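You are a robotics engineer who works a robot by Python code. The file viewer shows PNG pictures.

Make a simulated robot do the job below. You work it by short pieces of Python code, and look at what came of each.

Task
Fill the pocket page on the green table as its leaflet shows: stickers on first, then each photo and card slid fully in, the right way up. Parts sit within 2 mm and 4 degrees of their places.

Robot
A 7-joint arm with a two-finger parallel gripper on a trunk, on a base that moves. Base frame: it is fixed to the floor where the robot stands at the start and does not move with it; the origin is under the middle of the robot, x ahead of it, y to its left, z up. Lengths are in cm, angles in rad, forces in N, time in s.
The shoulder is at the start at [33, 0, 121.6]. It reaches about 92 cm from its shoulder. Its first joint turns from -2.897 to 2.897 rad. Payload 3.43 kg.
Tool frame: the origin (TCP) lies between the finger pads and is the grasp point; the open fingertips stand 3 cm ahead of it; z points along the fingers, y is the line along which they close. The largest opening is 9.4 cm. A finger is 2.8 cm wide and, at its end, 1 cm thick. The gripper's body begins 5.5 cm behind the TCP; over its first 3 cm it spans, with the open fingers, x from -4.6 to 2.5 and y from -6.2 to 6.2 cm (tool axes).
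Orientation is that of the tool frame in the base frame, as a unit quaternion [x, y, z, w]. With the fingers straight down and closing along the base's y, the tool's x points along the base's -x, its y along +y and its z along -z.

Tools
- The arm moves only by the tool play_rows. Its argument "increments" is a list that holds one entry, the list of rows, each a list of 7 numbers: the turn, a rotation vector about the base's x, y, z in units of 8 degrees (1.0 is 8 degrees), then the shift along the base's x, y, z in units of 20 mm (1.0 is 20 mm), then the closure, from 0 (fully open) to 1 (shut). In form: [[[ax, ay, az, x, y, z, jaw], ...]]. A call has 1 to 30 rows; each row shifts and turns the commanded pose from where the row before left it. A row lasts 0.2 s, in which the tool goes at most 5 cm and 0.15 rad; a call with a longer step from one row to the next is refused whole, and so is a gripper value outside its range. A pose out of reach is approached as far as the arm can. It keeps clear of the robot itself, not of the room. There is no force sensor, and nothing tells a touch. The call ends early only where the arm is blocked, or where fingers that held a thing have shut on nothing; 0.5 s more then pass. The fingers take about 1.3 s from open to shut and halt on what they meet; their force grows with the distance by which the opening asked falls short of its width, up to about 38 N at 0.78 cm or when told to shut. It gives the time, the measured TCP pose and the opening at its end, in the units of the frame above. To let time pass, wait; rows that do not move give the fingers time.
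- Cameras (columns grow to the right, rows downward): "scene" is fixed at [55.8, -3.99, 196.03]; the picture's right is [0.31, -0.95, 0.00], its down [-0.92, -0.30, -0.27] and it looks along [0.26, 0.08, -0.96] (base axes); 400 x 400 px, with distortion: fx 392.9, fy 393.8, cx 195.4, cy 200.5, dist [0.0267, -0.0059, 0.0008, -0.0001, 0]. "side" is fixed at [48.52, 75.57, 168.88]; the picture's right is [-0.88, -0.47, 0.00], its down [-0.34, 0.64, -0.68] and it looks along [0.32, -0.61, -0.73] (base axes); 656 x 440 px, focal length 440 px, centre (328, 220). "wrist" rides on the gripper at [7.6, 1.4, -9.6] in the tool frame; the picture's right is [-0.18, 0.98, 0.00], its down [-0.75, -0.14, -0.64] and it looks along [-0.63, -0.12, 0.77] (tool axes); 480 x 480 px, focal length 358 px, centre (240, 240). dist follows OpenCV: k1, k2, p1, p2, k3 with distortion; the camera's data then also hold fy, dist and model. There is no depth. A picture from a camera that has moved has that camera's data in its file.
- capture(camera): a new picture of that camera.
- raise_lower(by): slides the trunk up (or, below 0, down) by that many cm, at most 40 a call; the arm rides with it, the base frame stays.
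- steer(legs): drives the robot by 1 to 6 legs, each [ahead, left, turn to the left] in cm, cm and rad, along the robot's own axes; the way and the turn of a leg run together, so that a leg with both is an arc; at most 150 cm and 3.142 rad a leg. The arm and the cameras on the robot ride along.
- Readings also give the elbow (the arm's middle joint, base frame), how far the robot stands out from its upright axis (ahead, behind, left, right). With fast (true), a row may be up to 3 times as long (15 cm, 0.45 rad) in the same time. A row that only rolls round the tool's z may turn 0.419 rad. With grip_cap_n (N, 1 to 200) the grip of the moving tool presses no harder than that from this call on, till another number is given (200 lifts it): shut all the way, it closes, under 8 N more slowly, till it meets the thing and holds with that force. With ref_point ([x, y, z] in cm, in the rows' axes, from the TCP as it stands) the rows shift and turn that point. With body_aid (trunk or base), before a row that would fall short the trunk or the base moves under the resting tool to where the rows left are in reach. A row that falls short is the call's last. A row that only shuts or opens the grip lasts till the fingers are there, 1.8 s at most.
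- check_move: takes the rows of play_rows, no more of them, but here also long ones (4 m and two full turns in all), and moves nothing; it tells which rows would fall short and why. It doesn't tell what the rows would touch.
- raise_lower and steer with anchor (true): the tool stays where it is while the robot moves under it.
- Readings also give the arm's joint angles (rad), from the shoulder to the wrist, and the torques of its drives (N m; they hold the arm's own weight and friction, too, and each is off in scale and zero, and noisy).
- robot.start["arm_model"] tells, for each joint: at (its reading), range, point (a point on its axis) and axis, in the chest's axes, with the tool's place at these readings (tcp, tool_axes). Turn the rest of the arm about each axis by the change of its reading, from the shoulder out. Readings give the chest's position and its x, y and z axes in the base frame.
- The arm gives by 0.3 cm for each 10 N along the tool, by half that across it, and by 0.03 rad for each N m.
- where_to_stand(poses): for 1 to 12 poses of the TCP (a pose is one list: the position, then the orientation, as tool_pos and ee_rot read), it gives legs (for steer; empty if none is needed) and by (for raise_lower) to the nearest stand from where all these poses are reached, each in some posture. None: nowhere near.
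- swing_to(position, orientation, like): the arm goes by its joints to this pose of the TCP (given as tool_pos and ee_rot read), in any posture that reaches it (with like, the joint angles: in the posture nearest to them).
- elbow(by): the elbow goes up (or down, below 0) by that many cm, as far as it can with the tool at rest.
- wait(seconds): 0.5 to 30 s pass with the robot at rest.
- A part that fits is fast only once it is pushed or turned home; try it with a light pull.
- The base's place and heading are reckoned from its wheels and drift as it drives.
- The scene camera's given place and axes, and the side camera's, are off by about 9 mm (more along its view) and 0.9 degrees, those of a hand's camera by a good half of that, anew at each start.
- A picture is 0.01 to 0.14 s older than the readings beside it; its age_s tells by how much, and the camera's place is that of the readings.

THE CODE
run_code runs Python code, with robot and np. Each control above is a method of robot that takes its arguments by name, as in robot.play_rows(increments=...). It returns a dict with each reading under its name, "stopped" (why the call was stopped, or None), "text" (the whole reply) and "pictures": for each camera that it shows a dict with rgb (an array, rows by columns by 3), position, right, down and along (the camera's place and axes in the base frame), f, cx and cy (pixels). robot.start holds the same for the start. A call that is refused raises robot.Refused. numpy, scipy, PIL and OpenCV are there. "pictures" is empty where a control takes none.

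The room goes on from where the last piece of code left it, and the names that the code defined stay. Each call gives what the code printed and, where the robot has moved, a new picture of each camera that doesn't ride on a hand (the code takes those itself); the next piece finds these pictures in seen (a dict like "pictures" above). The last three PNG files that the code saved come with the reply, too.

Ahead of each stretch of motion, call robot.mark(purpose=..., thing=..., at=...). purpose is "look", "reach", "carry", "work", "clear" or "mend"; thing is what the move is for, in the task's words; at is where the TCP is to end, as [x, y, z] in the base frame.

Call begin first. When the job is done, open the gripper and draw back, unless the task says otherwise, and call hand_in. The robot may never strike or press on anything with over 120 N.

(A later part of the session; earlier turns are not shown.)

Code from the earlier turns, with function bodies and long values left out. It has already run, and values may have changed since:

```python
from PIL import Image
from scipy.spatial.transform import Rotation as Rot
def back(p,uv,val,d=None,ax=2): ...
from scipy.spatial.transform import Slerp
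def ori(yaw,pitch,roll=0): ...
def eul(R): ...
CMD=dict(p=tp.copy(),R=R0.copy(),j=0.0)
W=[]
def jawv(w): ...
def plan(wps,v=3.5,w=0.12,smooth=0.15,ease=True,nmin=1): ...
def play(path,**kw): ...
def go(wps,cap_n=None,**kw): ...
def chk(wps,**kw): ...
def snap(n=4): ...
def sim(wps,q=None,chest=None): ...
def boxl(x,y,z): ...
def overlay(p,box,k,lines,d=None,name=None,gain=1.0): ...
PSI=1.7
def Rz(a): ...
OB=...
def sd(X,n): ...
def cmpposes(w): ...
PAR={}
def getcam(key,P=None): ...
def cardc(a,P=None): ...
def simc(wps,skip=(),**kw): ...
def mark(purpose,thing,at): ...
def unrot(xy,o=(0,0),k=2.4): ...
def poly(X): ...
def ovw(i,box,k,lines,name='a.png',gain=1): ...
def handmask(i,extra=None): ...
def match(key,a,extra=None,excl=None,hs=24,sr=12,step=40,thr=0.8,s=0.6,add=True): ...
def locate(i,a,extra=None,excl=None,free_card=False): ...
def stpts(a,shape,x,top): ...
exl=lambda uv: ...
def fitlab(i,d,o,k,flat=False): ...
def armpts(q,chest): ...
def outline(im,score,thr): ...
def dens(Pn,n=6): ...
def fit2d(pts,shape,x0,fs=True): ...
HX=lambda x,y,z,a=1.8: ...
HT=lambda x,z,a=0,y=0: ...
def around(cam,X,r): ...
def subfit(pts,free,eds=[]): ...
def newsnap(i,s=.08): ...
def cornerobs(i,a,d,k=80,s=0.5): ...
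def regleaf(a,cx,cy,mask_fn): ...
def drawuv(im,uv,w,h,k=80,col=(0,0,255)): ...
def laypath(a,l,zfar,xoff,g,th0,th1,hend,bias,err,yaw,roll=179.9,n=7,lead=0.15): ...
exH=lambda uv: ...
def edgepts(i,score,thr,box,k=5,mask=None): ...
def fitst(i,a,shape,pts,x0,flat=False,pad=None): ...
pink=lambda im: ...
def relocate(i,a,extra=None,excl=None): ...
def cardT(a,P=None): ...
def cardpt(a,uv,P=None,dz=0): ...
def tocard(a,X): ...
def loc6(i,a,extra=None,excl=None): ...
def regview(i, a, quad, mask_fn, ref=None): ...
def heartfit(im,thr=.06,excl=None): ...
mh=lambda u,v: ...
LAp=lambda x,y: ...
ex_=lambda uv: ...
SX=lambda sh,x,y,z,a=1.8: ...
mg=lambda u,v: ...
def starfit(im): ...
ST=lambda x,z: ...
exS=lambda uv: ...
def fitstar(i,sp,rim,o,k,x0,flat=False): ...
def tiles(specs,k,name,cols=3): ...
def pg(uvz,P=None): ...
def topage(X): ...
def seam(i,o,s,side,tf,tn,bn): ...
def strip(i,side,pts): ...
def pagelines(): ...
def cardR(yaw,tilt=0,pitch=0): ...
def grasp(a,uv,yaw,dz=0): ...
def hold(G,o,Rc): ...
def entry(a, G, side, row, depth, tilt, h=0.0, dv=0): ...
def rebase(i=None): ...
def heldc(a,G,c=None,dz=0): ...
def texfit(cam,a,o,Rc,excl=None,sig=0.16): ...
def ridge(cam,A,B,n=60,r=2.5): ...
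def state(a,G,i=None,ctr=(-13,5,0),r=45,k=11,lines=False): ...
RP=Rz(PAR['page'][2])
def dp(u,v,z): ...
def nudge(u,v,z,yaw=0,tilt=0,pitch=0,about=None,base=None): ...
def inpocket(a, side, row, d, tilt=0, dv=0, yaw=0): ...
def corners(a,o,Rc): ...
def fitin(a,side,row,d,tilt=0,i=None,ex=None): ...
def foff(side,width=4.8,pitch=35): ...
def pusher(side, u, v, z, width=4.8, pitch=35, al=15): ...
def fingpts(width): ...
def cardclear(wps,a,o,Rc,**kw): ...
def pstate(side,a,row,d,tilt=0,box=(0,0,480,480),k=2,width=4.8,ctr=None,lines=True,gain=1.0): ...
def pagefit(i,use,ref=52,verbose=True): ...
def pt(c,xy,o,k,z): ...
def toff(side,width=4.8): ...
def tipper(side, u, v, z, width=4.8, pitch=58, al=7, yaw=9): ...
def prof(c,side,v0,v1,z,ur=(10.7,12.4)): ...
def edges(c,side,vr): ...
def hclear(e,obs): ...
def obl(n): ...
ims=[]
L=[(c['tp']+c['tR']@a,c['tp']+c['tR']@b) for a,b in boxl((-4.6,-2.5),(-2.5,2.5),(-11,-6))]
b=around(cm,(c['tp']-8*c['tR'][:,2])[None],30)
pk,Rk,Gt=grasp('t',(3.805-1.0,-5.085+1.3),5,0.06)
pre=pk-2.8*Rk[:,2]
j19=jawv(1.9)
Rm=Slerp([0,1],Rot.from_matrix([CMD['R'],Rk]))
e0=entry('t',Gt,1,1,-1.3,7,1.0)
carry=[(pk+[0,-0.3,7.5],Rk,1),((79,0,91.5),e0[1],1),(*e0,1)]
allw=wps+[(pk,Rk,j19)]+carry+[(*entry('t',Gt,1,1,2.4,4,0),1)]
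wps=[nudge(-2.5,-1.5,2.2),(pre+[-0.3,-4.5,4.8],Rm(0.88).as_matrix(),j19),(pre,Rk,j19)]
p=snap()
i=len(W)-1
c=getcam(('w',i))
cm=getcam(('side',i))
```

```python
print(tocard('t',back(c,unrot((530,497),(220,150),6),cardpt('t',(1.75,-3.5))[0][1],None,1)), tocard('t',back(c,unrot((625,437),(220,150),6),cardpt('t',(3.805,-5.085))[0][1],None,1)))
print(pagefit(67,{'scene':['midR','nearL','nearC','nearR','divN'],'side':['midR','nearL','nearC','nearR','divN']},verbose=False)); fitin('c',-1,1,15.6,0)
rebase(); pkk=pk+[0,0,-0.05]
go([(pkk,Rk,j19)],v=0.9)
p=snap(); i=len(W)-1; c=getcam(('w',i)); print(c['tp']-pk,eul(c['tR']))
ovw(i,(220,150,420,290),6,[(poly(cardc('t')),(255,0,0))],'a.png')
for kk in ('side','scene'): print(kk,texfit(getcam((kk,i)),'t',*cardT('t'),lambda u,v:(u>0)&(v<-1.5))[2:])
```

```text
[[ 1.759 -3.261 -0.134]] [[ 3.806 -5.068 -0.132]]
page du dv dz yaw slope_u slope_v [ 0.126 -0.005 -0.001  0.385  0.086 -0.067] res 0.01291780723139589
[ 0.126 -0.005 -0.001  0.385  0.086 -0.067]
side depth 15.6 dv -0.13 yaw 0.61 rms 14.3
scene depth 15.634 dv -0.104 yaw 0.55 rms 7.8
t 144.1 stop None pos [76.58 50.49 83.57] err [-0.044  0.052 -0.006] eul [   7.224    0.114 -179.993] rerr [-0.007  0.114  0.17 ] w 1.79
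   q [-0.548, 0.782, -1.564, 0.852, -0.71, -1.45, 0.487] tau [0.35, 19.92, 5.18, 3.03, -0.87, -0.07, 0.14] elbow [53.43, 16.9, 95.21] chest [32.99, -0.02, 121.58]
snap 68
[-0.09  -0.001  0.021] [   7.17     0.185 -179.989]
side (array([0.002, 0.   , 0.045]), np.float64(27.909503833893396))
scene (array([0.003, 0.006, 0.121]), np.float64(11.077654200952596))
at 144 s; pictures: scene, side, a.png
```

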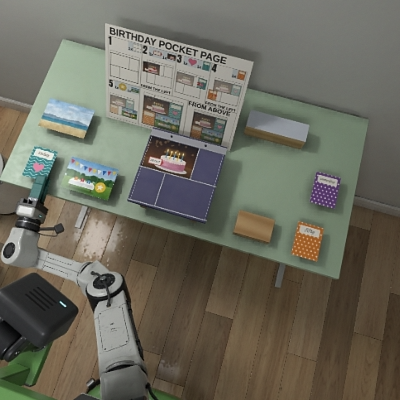

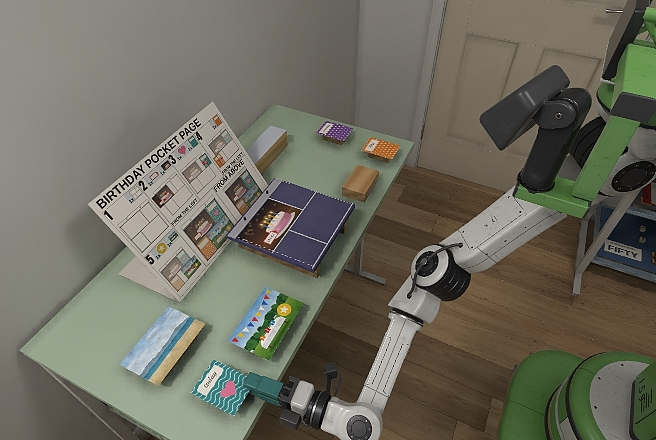

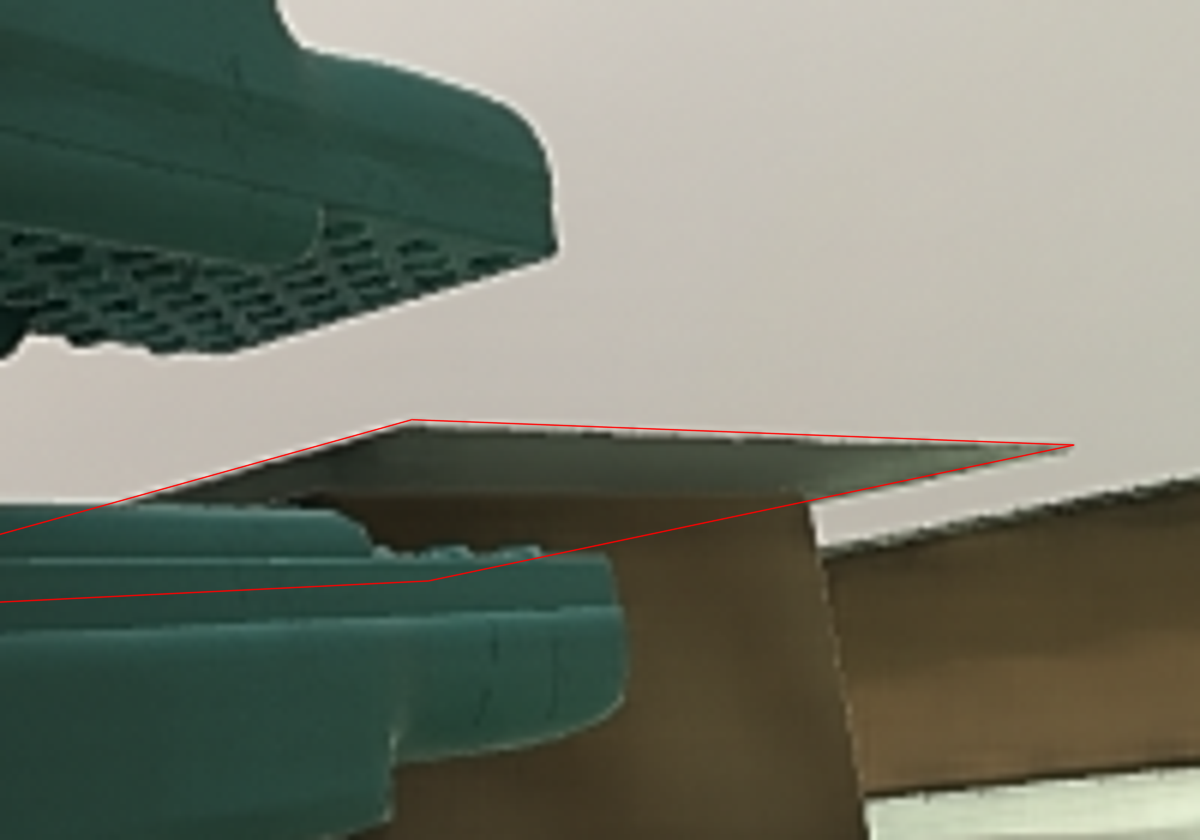

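```python
PAGE0=PAR['page'].copy()
def setpage(du,dv,yaw):
    global RP
    PAR['page']=PAGE0+np.r_[(Rz(PAGE0[2])@[dv,-du,0])[:2],yaw,0]; RP=Rz(PAR['page'][2])
setpage(0.126,-0.005,0.385)
play([(CMD['p'],CMD['R'],1.0)])
p=snap(); i=len(W)-1; c=getcam(('w',i))
for kk in ('side','scene'): print(kk,texfit(getcam((kk,i)),'t',*cardT('t'),lambda u,v:(u>0)&(v<-1.5))[2:])
def mkG(a,idx):
    o,Rc=cardT(a); g=np.mean([getcam(('w',k))['tR'].T@(o-getcam(('w',k))['tp']) for k in idx],0); g[1]=-0.025
    yw=np.mean([eul(getcam(('w',k))['tR'])[0] for k in idx])-PAR['card_'+a][2]; print(g,yw)
    return g,ori(yw,0,180).T
Gt=mkG('t',[i-1,i]); ovw(i,(220,150,420,290),6,[(poly(heldc('t',Gt,c)),(255,0,0))],'d.png')
e0=entry('t',Gt,1,1,-1.2,7,0.9)
carry=[(pk+[0,-0.3,7.5],Rk,1),((80,0,91.5),e0[1],1),(*e0,1)]
print([round(float(topage(p_+heldc('t',Gt)@R_.T)[:,2].min()),1) for p_,R_,j in plan(carry,v=3.2)]); simc(carry,skip=('teal',))
print([round(float(sd(p_+fingpts(0)@R_.T,'page').min()),1) for p_,R_,j in plan(carry,v=3.2)])
```

```text
t 145.4 stop None pos [76.57 50.52 83.58] err [-0.054  0.082  0.004] eul [   7.339    0.229 -179.985] rerr [-0.014  0.229  0.284] w 0.01
   q [-0.546, 0.782, -1.566, 0.853, -0.714, -1.449, 0.485] tau [0.27, 20.63, 5.53, 2.22, -1.06, -0.52, 0.09] elbow [53.43, 16.9, 95.21] chest [33.0, -0.02, 121.58]
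snap 69
side (array([-0.002,  0.026,  0.137]), np.float64(28.38703026464792))
scene (array([-0.071,  0.024,  0.119]), np.float64(10.886387357919679))
[-2.408 -0.025  7.114] 5.200891011213511
[-2.9, -0.3, 1.8, 3.1, 3.6, 3.5, 3.5, 3.5, 3.4, 3.4, 3.4, 3.4, 3.3, 3.3, 3.3, 3.2, 3.2, 3.2, 3.1, 2.9, 2.5, 2.0, 1.5, 1.1, 0.9]
rows 23 qend [ 1.13  1.25 -2.3   1.59 -1.16 -0.86  0.83] margin 0.16 [(1.0, ('body', 'cake')), (1.9, ('box', 'page')), (2.5, ('body', 'page')), (2.5, ('flange', 'cake')), (3.1, ('cam', 'cake'))]
[25.8, 25.7, 24.7, 22.9, 20.4, 17.3, 14.3, 11.3, 8.3, 5.5, 3.0, 2.3, 2.3, 2.2, 2.2, 2.1, 2.1, 2.1, 1.9, 1.7, 1.5, 2.7, 4.4, 5.9, 6.5]
at 145 s; pictures: scene, side, d.png
```

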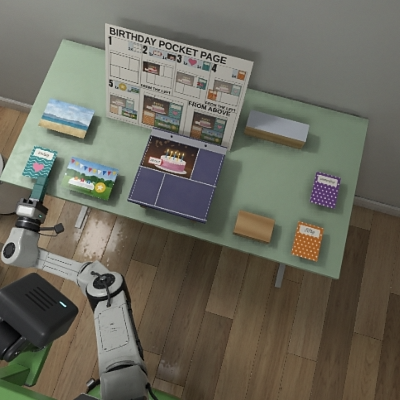

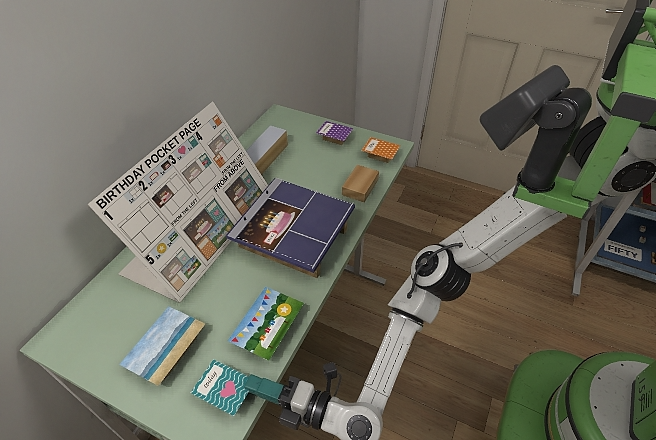

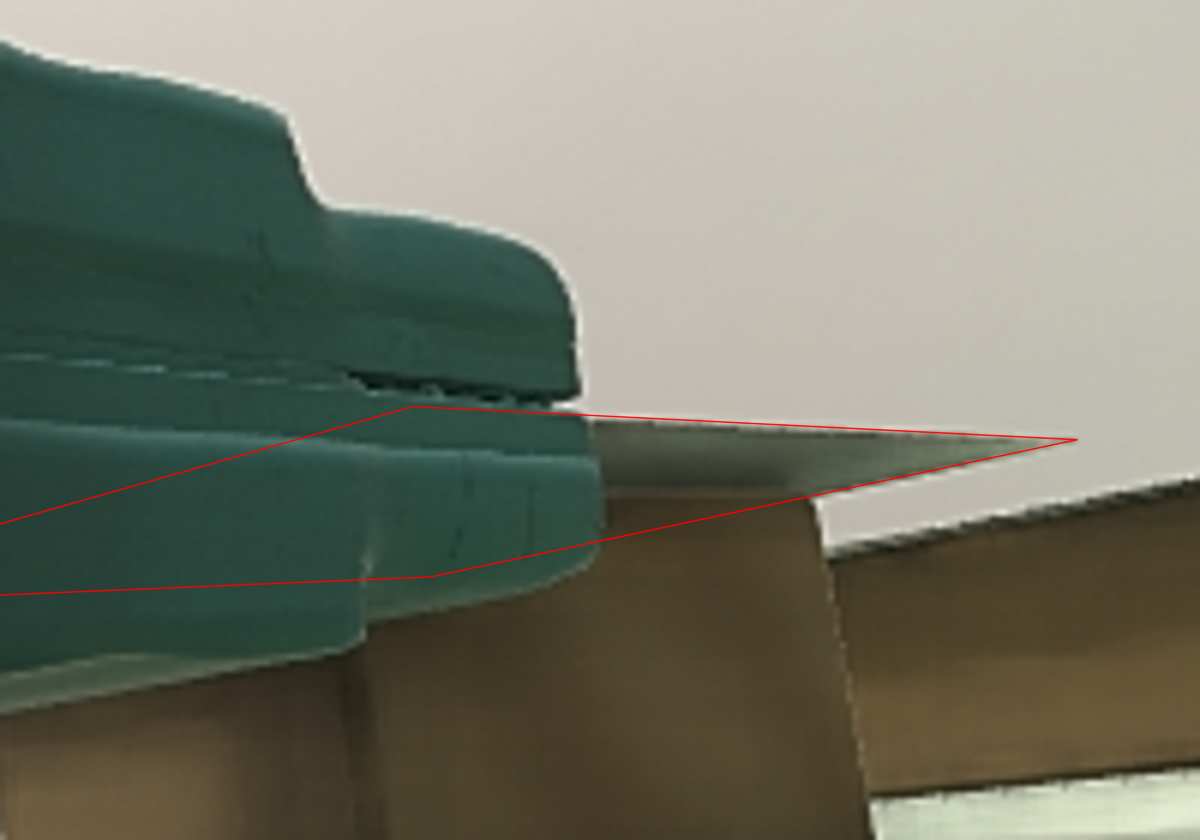

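```python
mark('carry','teal card',entry('t',Gt,1,1,2.4,4,0)[0])
go(carry,v=3.2)
p=snap(); cmpposes(p); state('t',Gt,ctr=(13,3,0),r=40,k=12)
i=len(W)-1; c=getcam(('w',i)); ovw(i,(0,0,480,480),2,[(poly(heldc('t',Gt,c)),(0,255,0))],'a.png')
```

```text
t 150.8 stop None pos [90.69 -8.07 89.34] err [0.111 0.049 0.034] eul [  7.029   0.583 173.316] rerr [ 0.292 -0.013 -0.392] w 0.01
   q [1.173, 1.196, -2.243, 1.587, -1.19, -0.803, 0.785] tau [-0.57, 16.42, 8.16, 2.88, 0.07, -0.99, 0.03] elbow [48.75, -29.87, 105.69] chest [33.2, 0.01, 121.75]
snap 70
read [0.111 0.049 0.034] cam [-0.09  -0.032  0.082] fk [ 0.004 -0.041  0.035] | rot read [ 0.292 -0.013 -0.392] fk [ 0.204  0.094 -0.317]
tool [90.57  -8.111 89.353] [  7.08    0.689 173.266]
pred ctr [16.836  5.311  1.464] 
 [[13.087 10.418  1.008]
 [20.644 10.375  1.905]
 [20.584  0.205  1.919]
 [13.027  0.248  1.022]]
side d [0.03  0.001 0.162] rms 24.5 ctr [16.865  5.312  1.467]
scene d [ 0.024 -0.024 -0.108] rms 9.1 ctr [16.86   5.287  1.467]
at 151 s; pictures: scene, side, b.png, c.png, a.png
```

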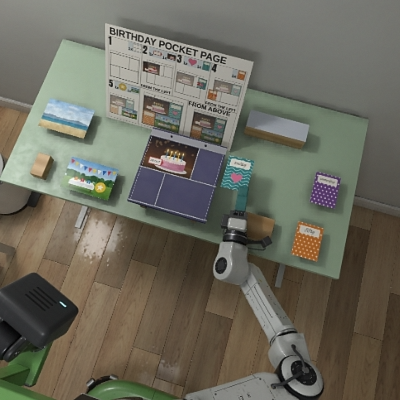

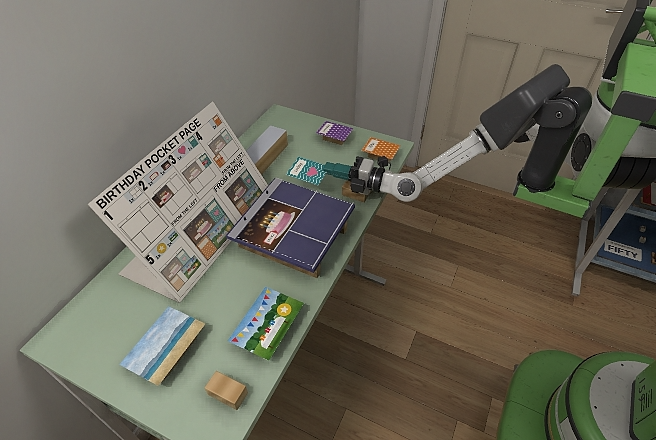

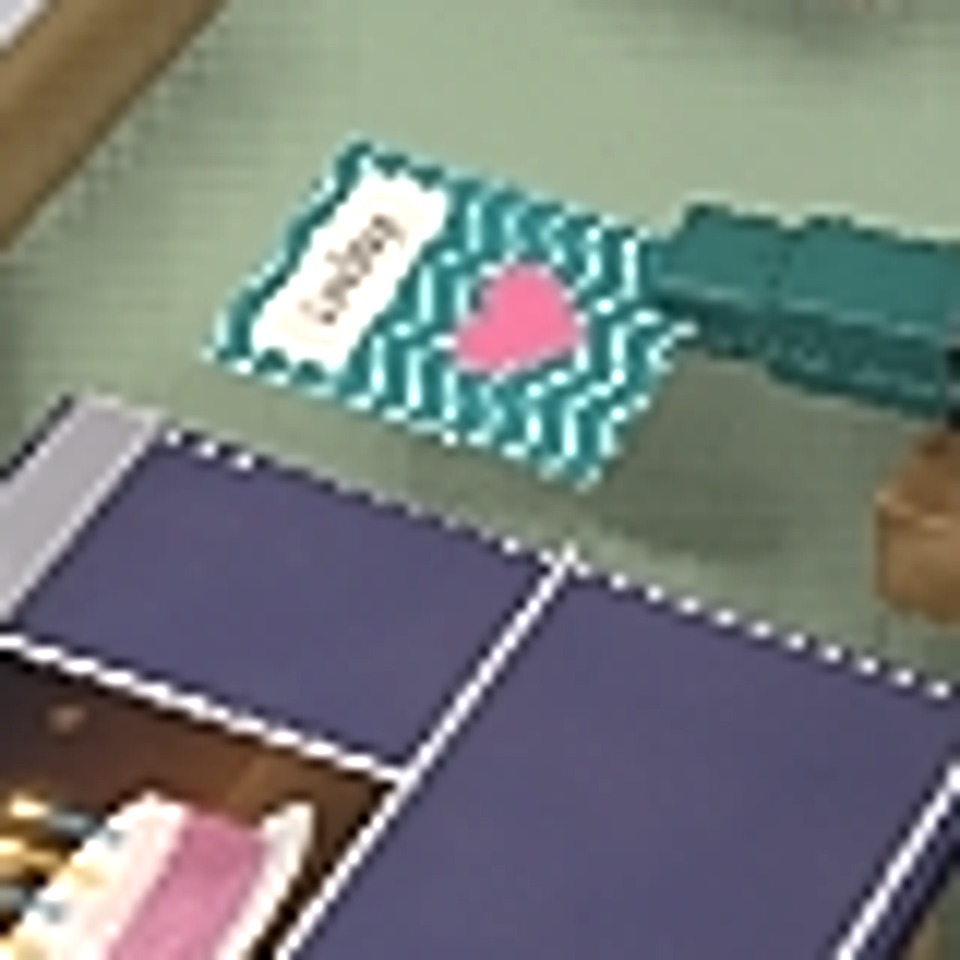

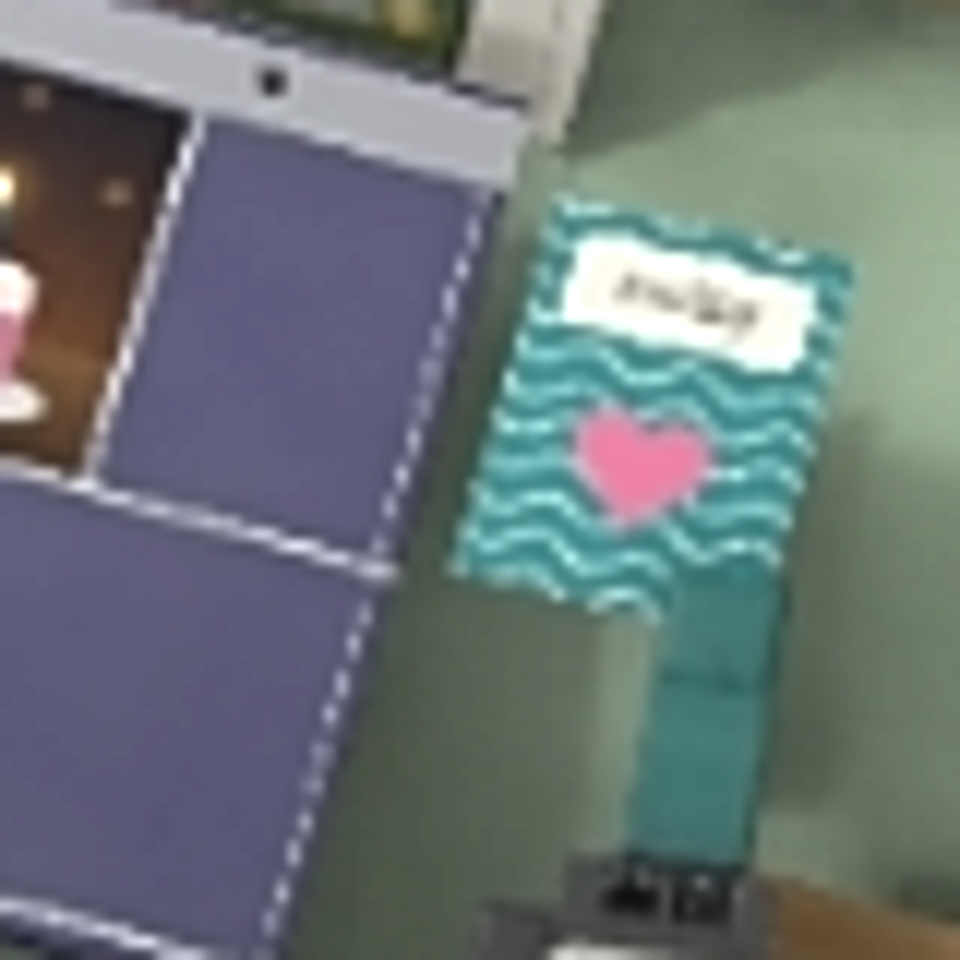

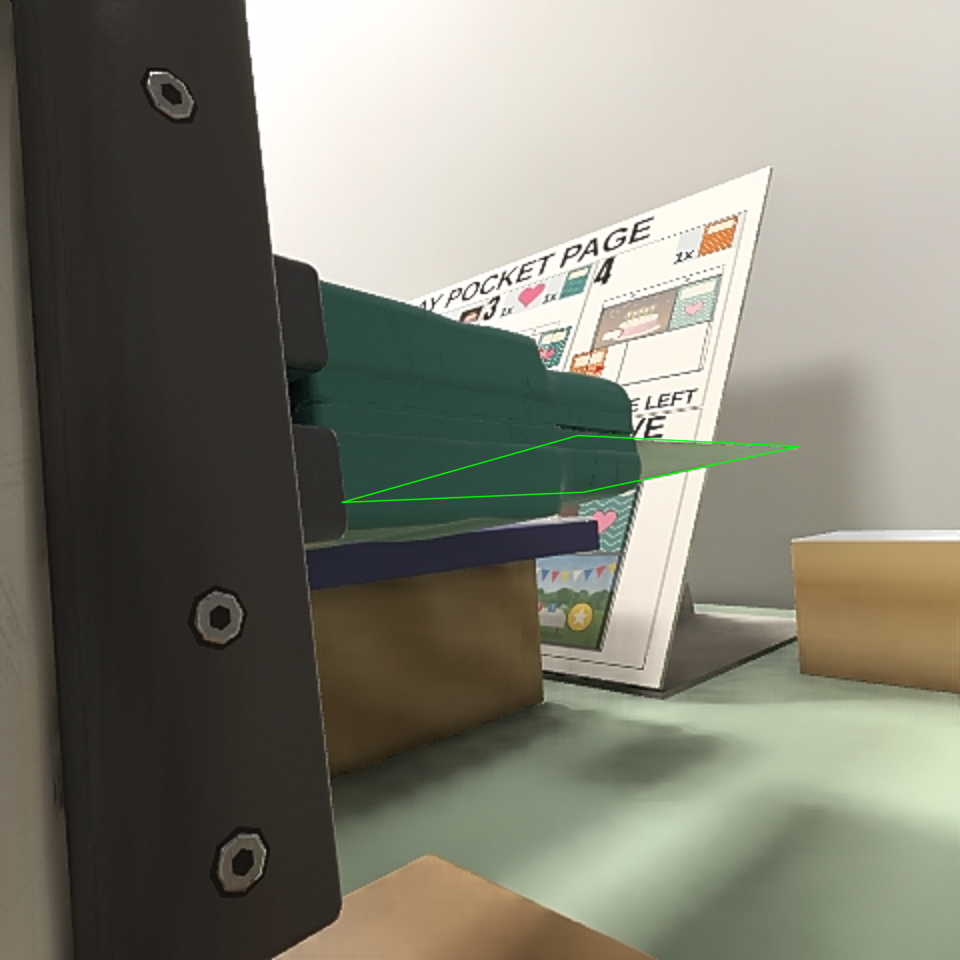

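```python
ovw(i,(220,230,320,300),10,[([tuple(pg([(11.74,v,0) for v in (0,13.2)])),tuple(pg([(11.74,v,-1) for v in (0,13.2)]))],(255,0,0))],'d.png',1.4)
rebase()
go([(*entry('t',Gt,1,1,-0.7,7,0.15),1),(*entry('t',Gt,1,1,0.2,7,0.12),1)],v=0.3,smooth=0.1)
p=snap(); cmpposes(p); state('t',Gt,ctr=(13,3,0),r=40,k=12)
i=len(W)-1; ovw(i,(220,200,420,300),6,[([tuple(pg([(11.74,v,0) for v in (0,13.2)])),tuple(pg([(11.74,v,-1) for v in (0,13.2)]))],(255,0,0))],'e.png',1.4)
Image.fromarray(np.vstack([np.array(Image.open('d.png'))[:,:1000],np.array(Image.open('e.png'))[:,:1000]])).save('a.png')
```

```text
t 153.0 stop None pos [90.36 -6.67 88.58] err [-0.164  0.051  0.054] eul [  7.652   0.712 172.809] rerr [-0.228  0.049  0.237] w 0.01
   q [1.152, 1.169, -2.246, 1.578, -1.194, -0.817, 0.761] tau [-0.32, 15.77, 8.46, 2.06, 0.02, -1.0, 0.02] elbow [49.04, -29.01, 105.16] chest [33.21, 0.02, 121.75]
snap 71
read [-0.164  0.051  0.054] cam [-0.202 -0.034 -0.008] fk [-0.07   0.111 -0.022] | rot read [-0.228  0.049  0.237] fk [-0.226 -0.055  0.223]
tool [90.364 -6.665 88.542] [  7.63    0.635 172.775]
pred ctr [15.319  5.134  0.639] 
 [[11.526 10.205  0.16 ]
 [19.075 10.233  1.121]
 [19.113  0.063  1.117]
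 [11.564  0.035  0.156]]
side d [-0.006  0.04   0.019] rms 25.9 ctr [15.314  5.174  0.638]
scene d [ 0.06   0.044 -0.153] rms 9.2 ctr [15.379  5.179  0.646]
at 153 s; pictures: scene, side, c.png, e.png, a.png
```

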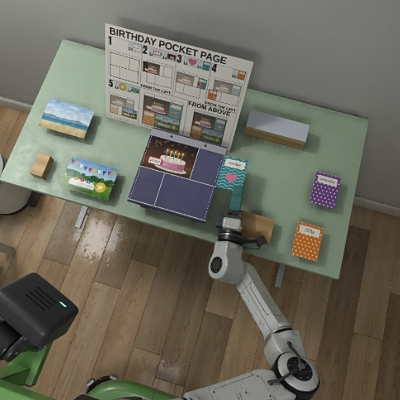

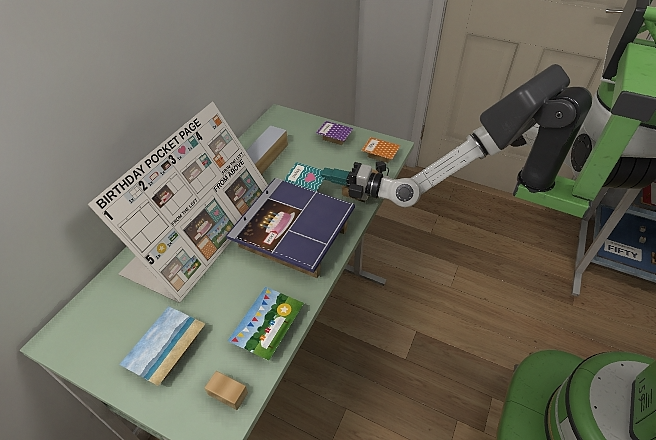

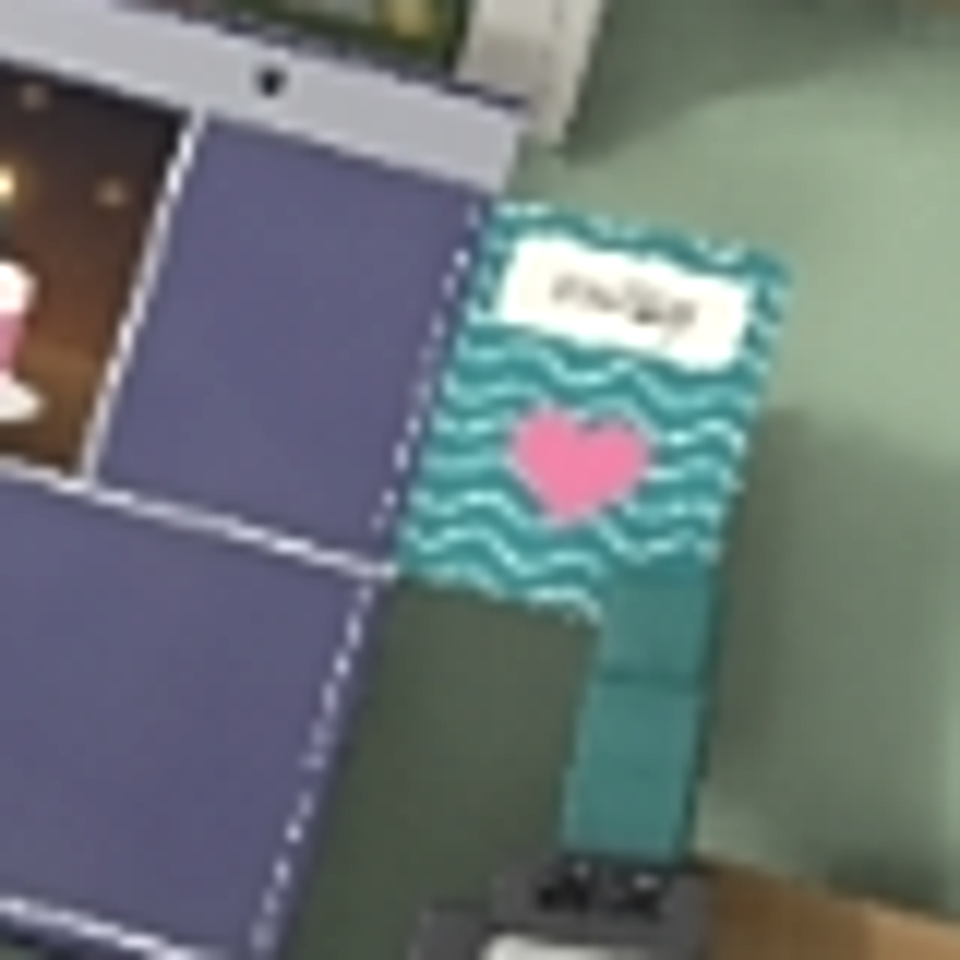

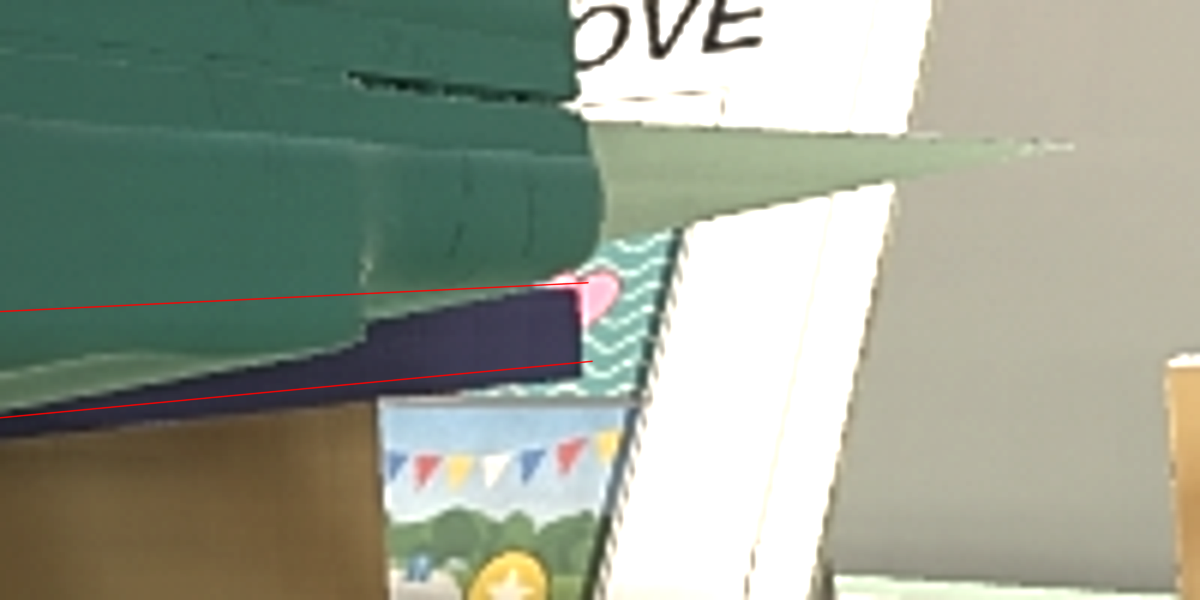

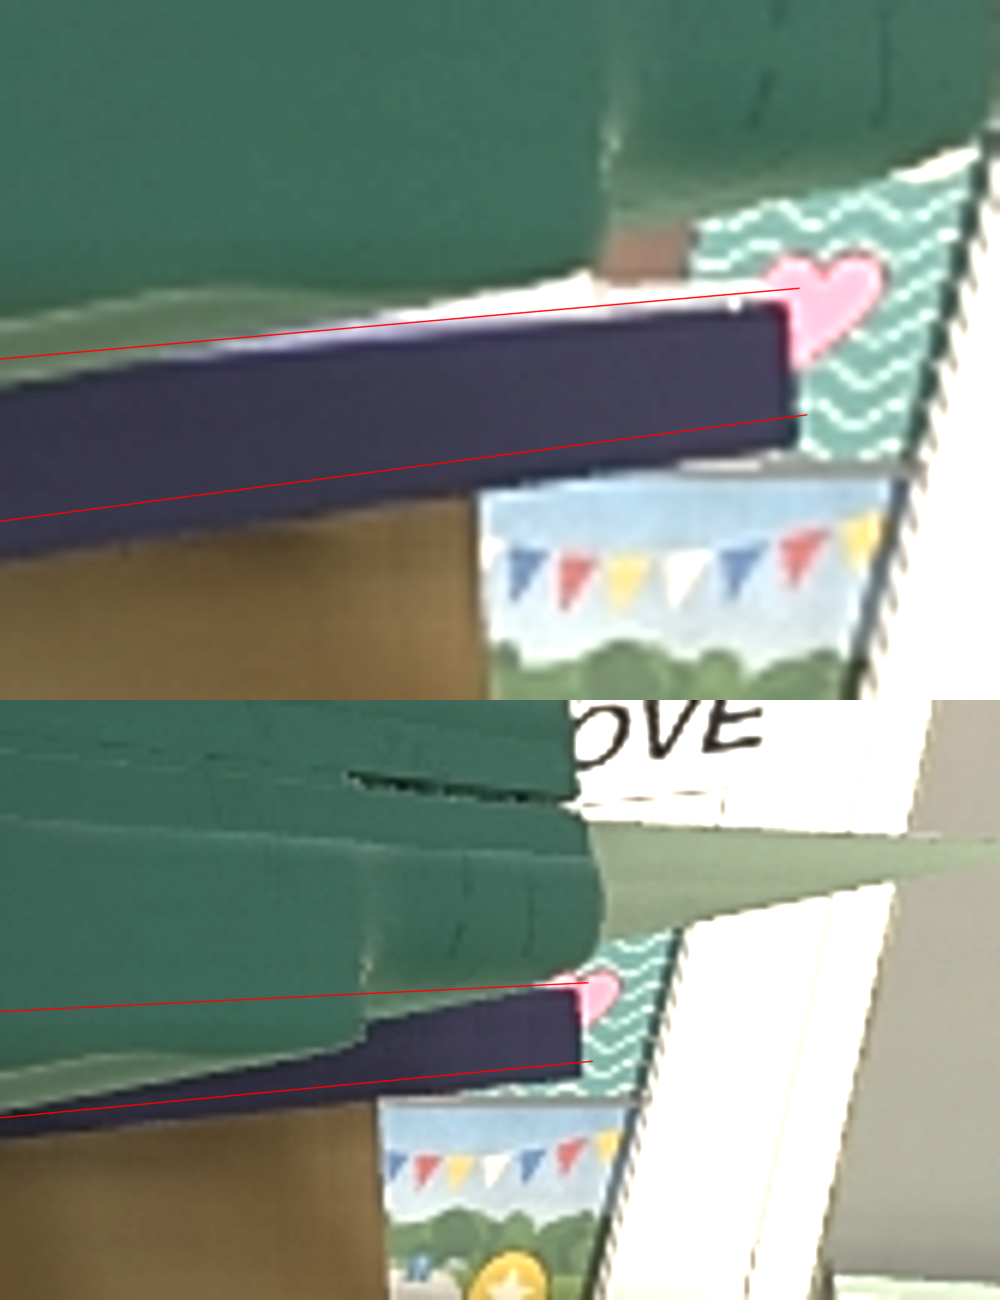

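```python
USE={'scene':['midR','nearL','nearC','nearR','divN'],'side':['midR','nearL','nearC','nearR','divN']}
x=pagefit(70,USE,verbose=False); x=pagefit(71,USE,verbose=False)
setpage(x[0],x[1],x[3]); state('t',Gt,ctr=(12,4,0),r=28,k=17); fitin('c',-1,1,15.54,0)
```

```text
page du dv dz yaw slope_u slope_v [ 0.127 -0.005  0.001  0.381  0.122 -0.075] res 0.011539188867035685
page du dv dz yaw slope_u slope_v [-0.001 -0.01   0.014  0.206 -0.06  -0.016] res 0.01295139269037204
tool [90.364 -6.665 88.542] [  7.63    0.635 172.775]
pred ctr [15.431  5.187  0.639] 
 [[11.621 10.246  0.16 ]
 [19.17  10.297  1.121]
 [19.24   0.128  1.117]
 [11.691  0.076  0.156]]
side d [-0.006  0.04   0.019] rms 25.9 ctr [15.425  5.227  0.638]
scene d [ 0.06   0.044 -0.153] rms 9.2 ctr [15.49   5.231  0.646]
side depth 15.518 dv -0.101 yaw 0.15 rms 14.0
scene depth 15.561 dv -0.073 yaw 0.15 rms 7.9
at 153 s; pictures: b.png, c.png, a.png
```

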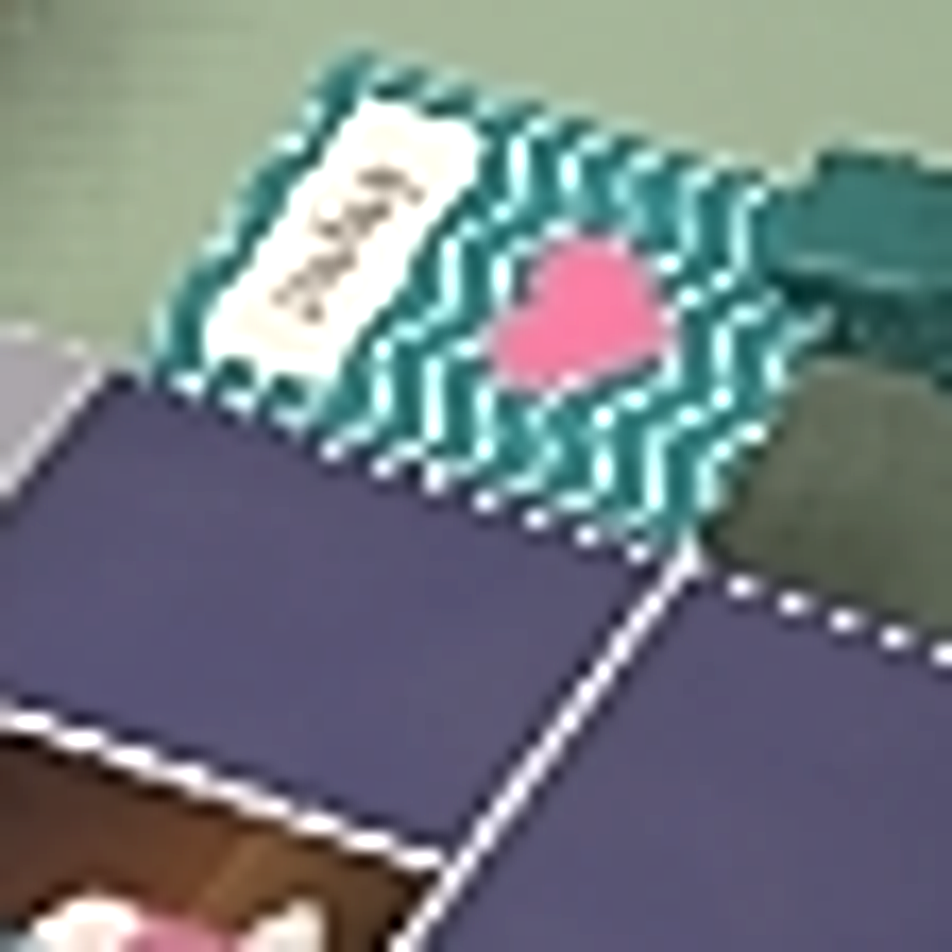

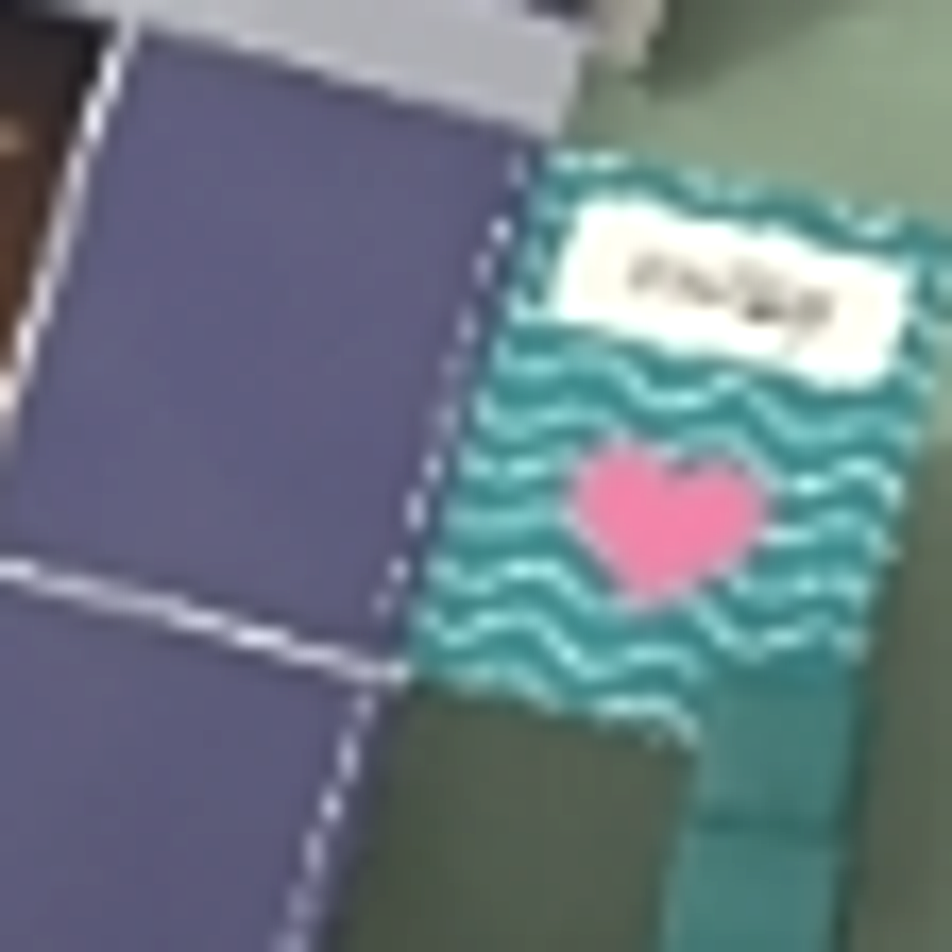

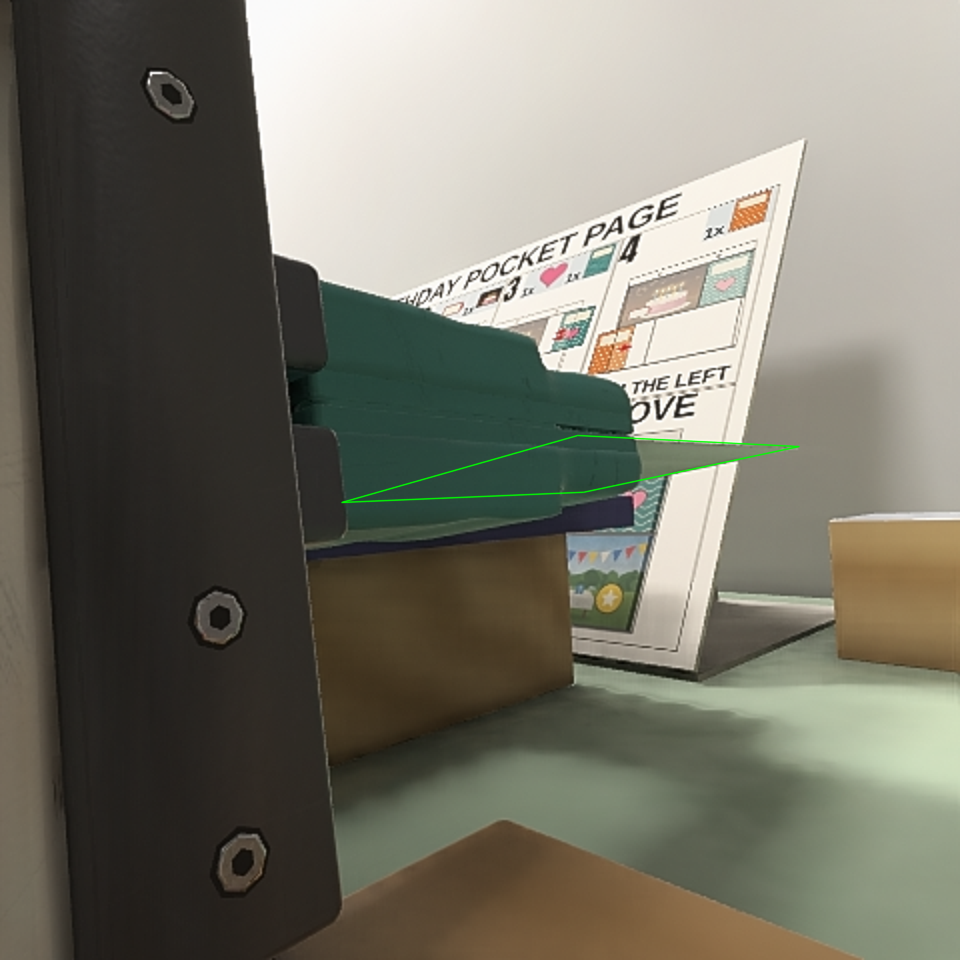

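```python
w1=nudge(0.0,0.13,-0.03,yaw=-0.1,about=pg((11.7,0.1,0))[0]); w2=nudge(-0.3,0,-0.09,base=w1)
go([w1,w2],v=0.1,smooth=0.02,ease=False)
p=snap(); cmpposes(p); x=pagefit(len(W)-1,USE,verbose=False); setpage(x[0],x[1],x[3]); state('t',Gt,ctr=(12,4,0),r=28,k=17)
```

```text
t 154.5 stop None pos [90.58 -6.47 88.47] err [-0.051 -0.056  0.064] eul [  7.603   0.533 172.858] rerr [-0.156 -0.122  0.287] w 0.01
   q [1.147, 1.164, -2.243, 1.573, -1.192, -0.819, 0.757] tau [-0.41, 15.76, 7.79, 2.01, -0.11, -0.79, -0.03] elbow [49.07, -29.23, 105.1] chest [33.2, 0.01, 121.75]
snap 72
read [-0.051 -0.056  0.064] cam [-0.302 -0.008  0.089] fk [-0.041 -0.046  0.024] | rot read [-0.156 -0.122  0.287] fk [-0.246 -0.13   0.2  ]
page du dv dz yaw slope_u slope_v [-0.002 -0.008  0.008  0.214 -0.112 -0.006] res 0.01338866343807649
tool [90.486 -6.438 88.466] [  7.562   0.552 172.799]
pred ctr [15.218  5.317  0.574] 
 [[11.415 10.382  0.105]
 [18.965 10.422  1.061]
 [19.021  0.252  1.043]
 [11.472  0.212  0.087]]
side d [-0.116  0.033 -0.032] rms 26.5 ctr [15.103  5.349  0.56 ]
scene d [-0.009  0.037 -0.193] rms 9.0 ctr [15.209  5.354  0.573]
at 155 s; pictures: scene, side, b.png, c.png, a.png
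```

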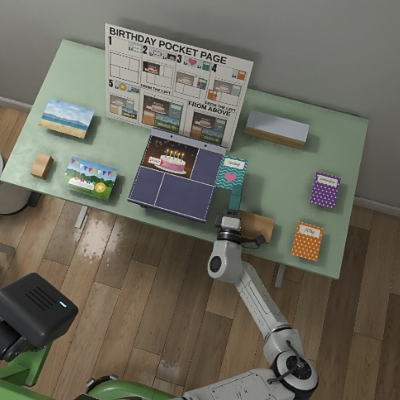

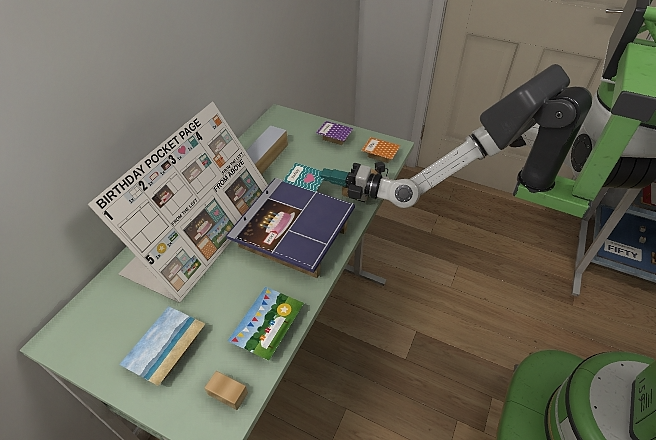

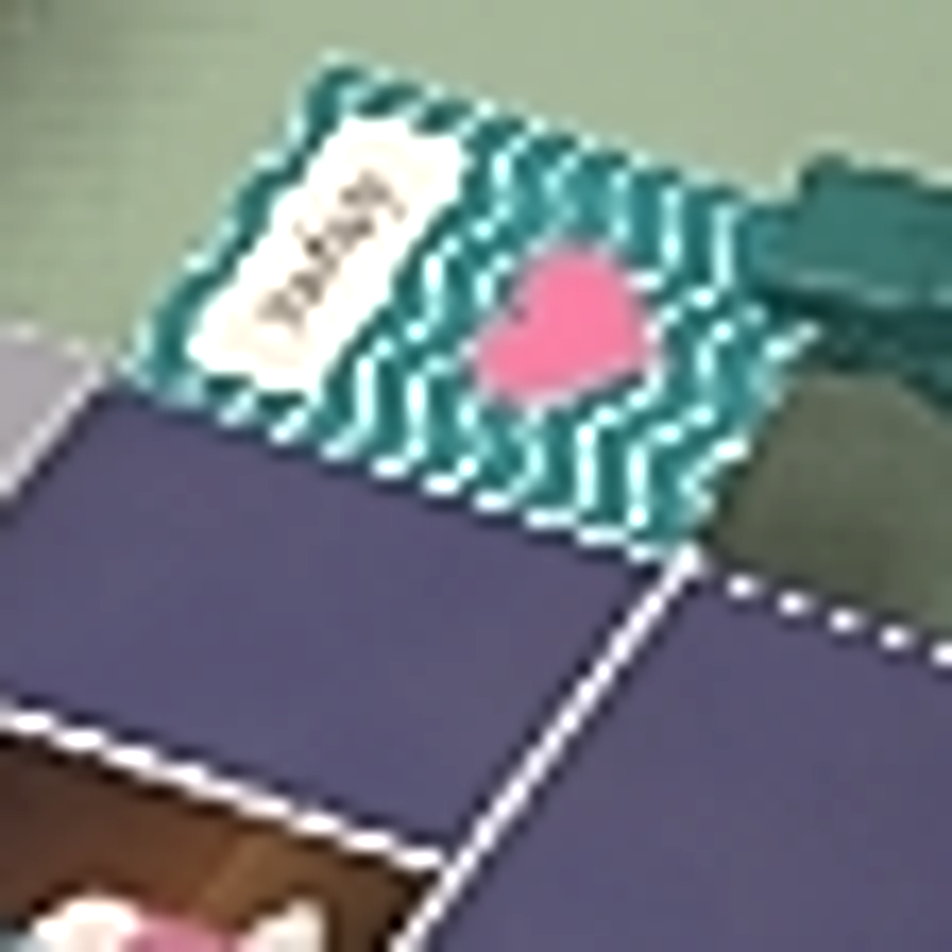

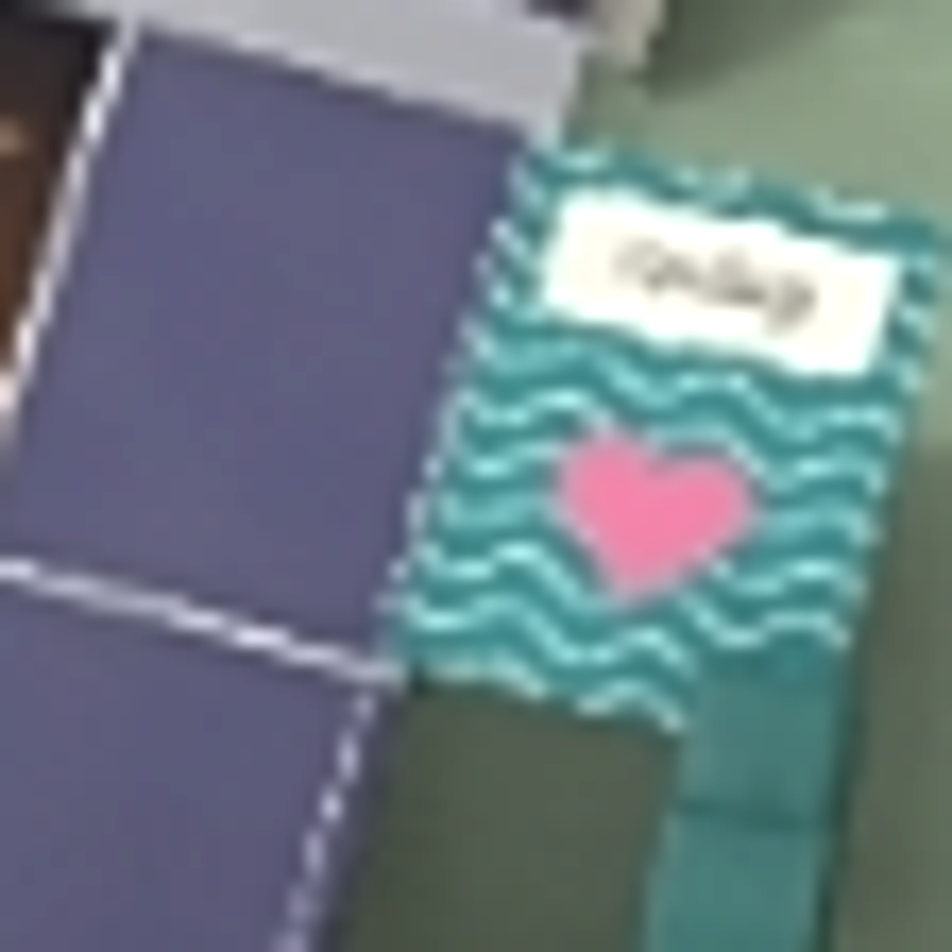

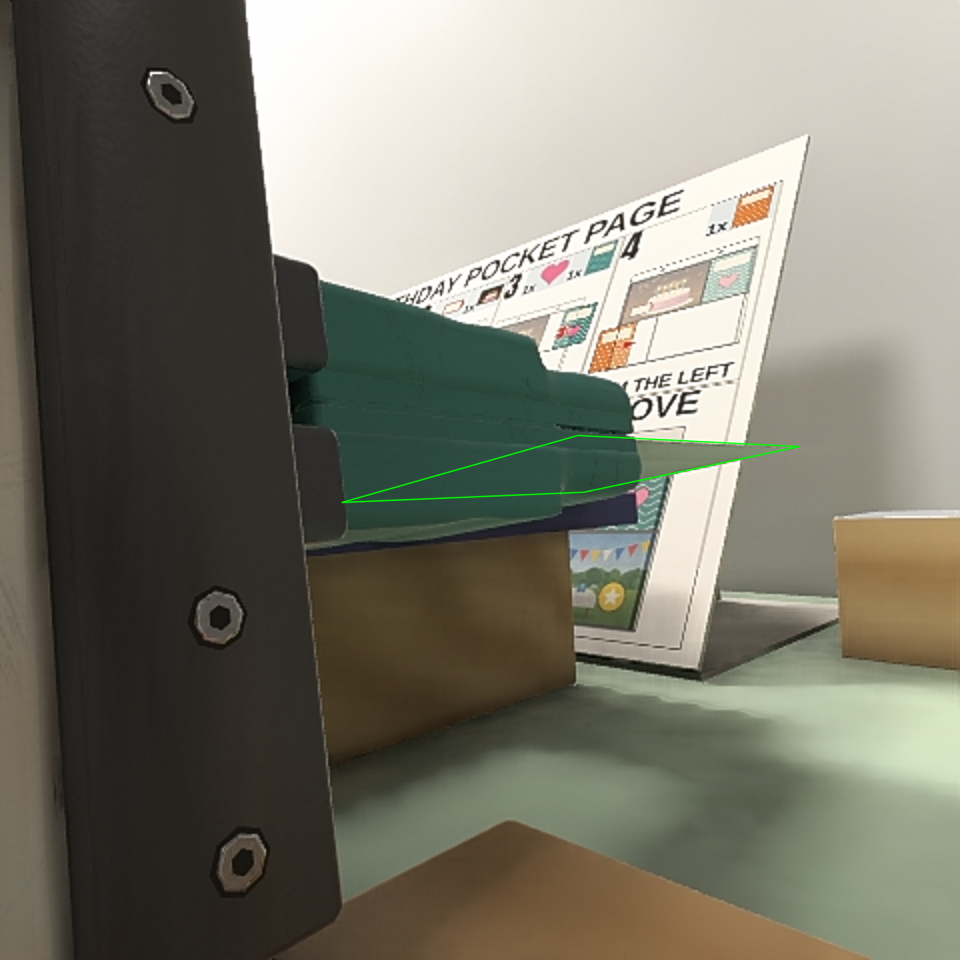

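```python
w1=nudge(-0.08,-0.01,-0.035); w2=nudge(-0.75,-0.02,0,tilt=0.9,yaw=-0.1,about=pg((11.3,5.3,0))[0],base=w1)
print(eul(w2[1]),hclear(w2,['cake','page']))
go([w1,w2],v=0.2,smooth=0.02)
p=snap(); cmpposes(p); x=pagefit(len(W)-1,USE,verbose=False); setpage(x[0],x[1],x[3]); state('t',Gt,ctr=(12,4,0),r=28,k=17)
```

```text
[  7.227   0.551 173.925] {'body-cake': 0.26}
t 156.4 stop None pos [90.48 -5.63 88.33] err [-0.079 -0.044  0.067] eul [  7.438   0.532 173.598] rerr [-0.321 -0.061  0.214] w 0.01
   q [1.14, 1.147, -2.239, 1.576, -1.183, -0.826, 0.747] tau [-1.61, 14.6, 6.64, 2.59, -0.17, -0.46, -0.07] elbow [49.21, -28.69, 104.48] chest [33.2, 0.01, 121.75]
snap 73
read [-0.079 -0.044  0.067] cam [-0.213 -0.087  0.042] fk [-0.036 -0.089 -0.046] | rot read [-0.321 -0.061  0.214] fk [-0.269 -0.049  0.186]
page du dv dz yaw slope_u slope_v [-0.007  0.     0.002  0.062  0.141 -0.027] res 0.010066136408801198
tool [90.436 -5.647 88.293] [  7.403   0.512 173.65 ]
pred ctr [14.432  5.334  0.441] 
 [[10.624 10.4    0.024]
 [18.187 10.439  0.869]
 [18.24   0.269  0.857]
 [10.677  0.23   0.013]]
side d [-0.064  0.007  0.079] rms 23.5 ctr [14.368  5.341  0.434]
scene d [-0.006  0.022 -0.168] rms 9.7 ctr [14.426  5.356  0.44 ]
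at 156 s; pictures: scene, side, b.png, c.png, a.png
```

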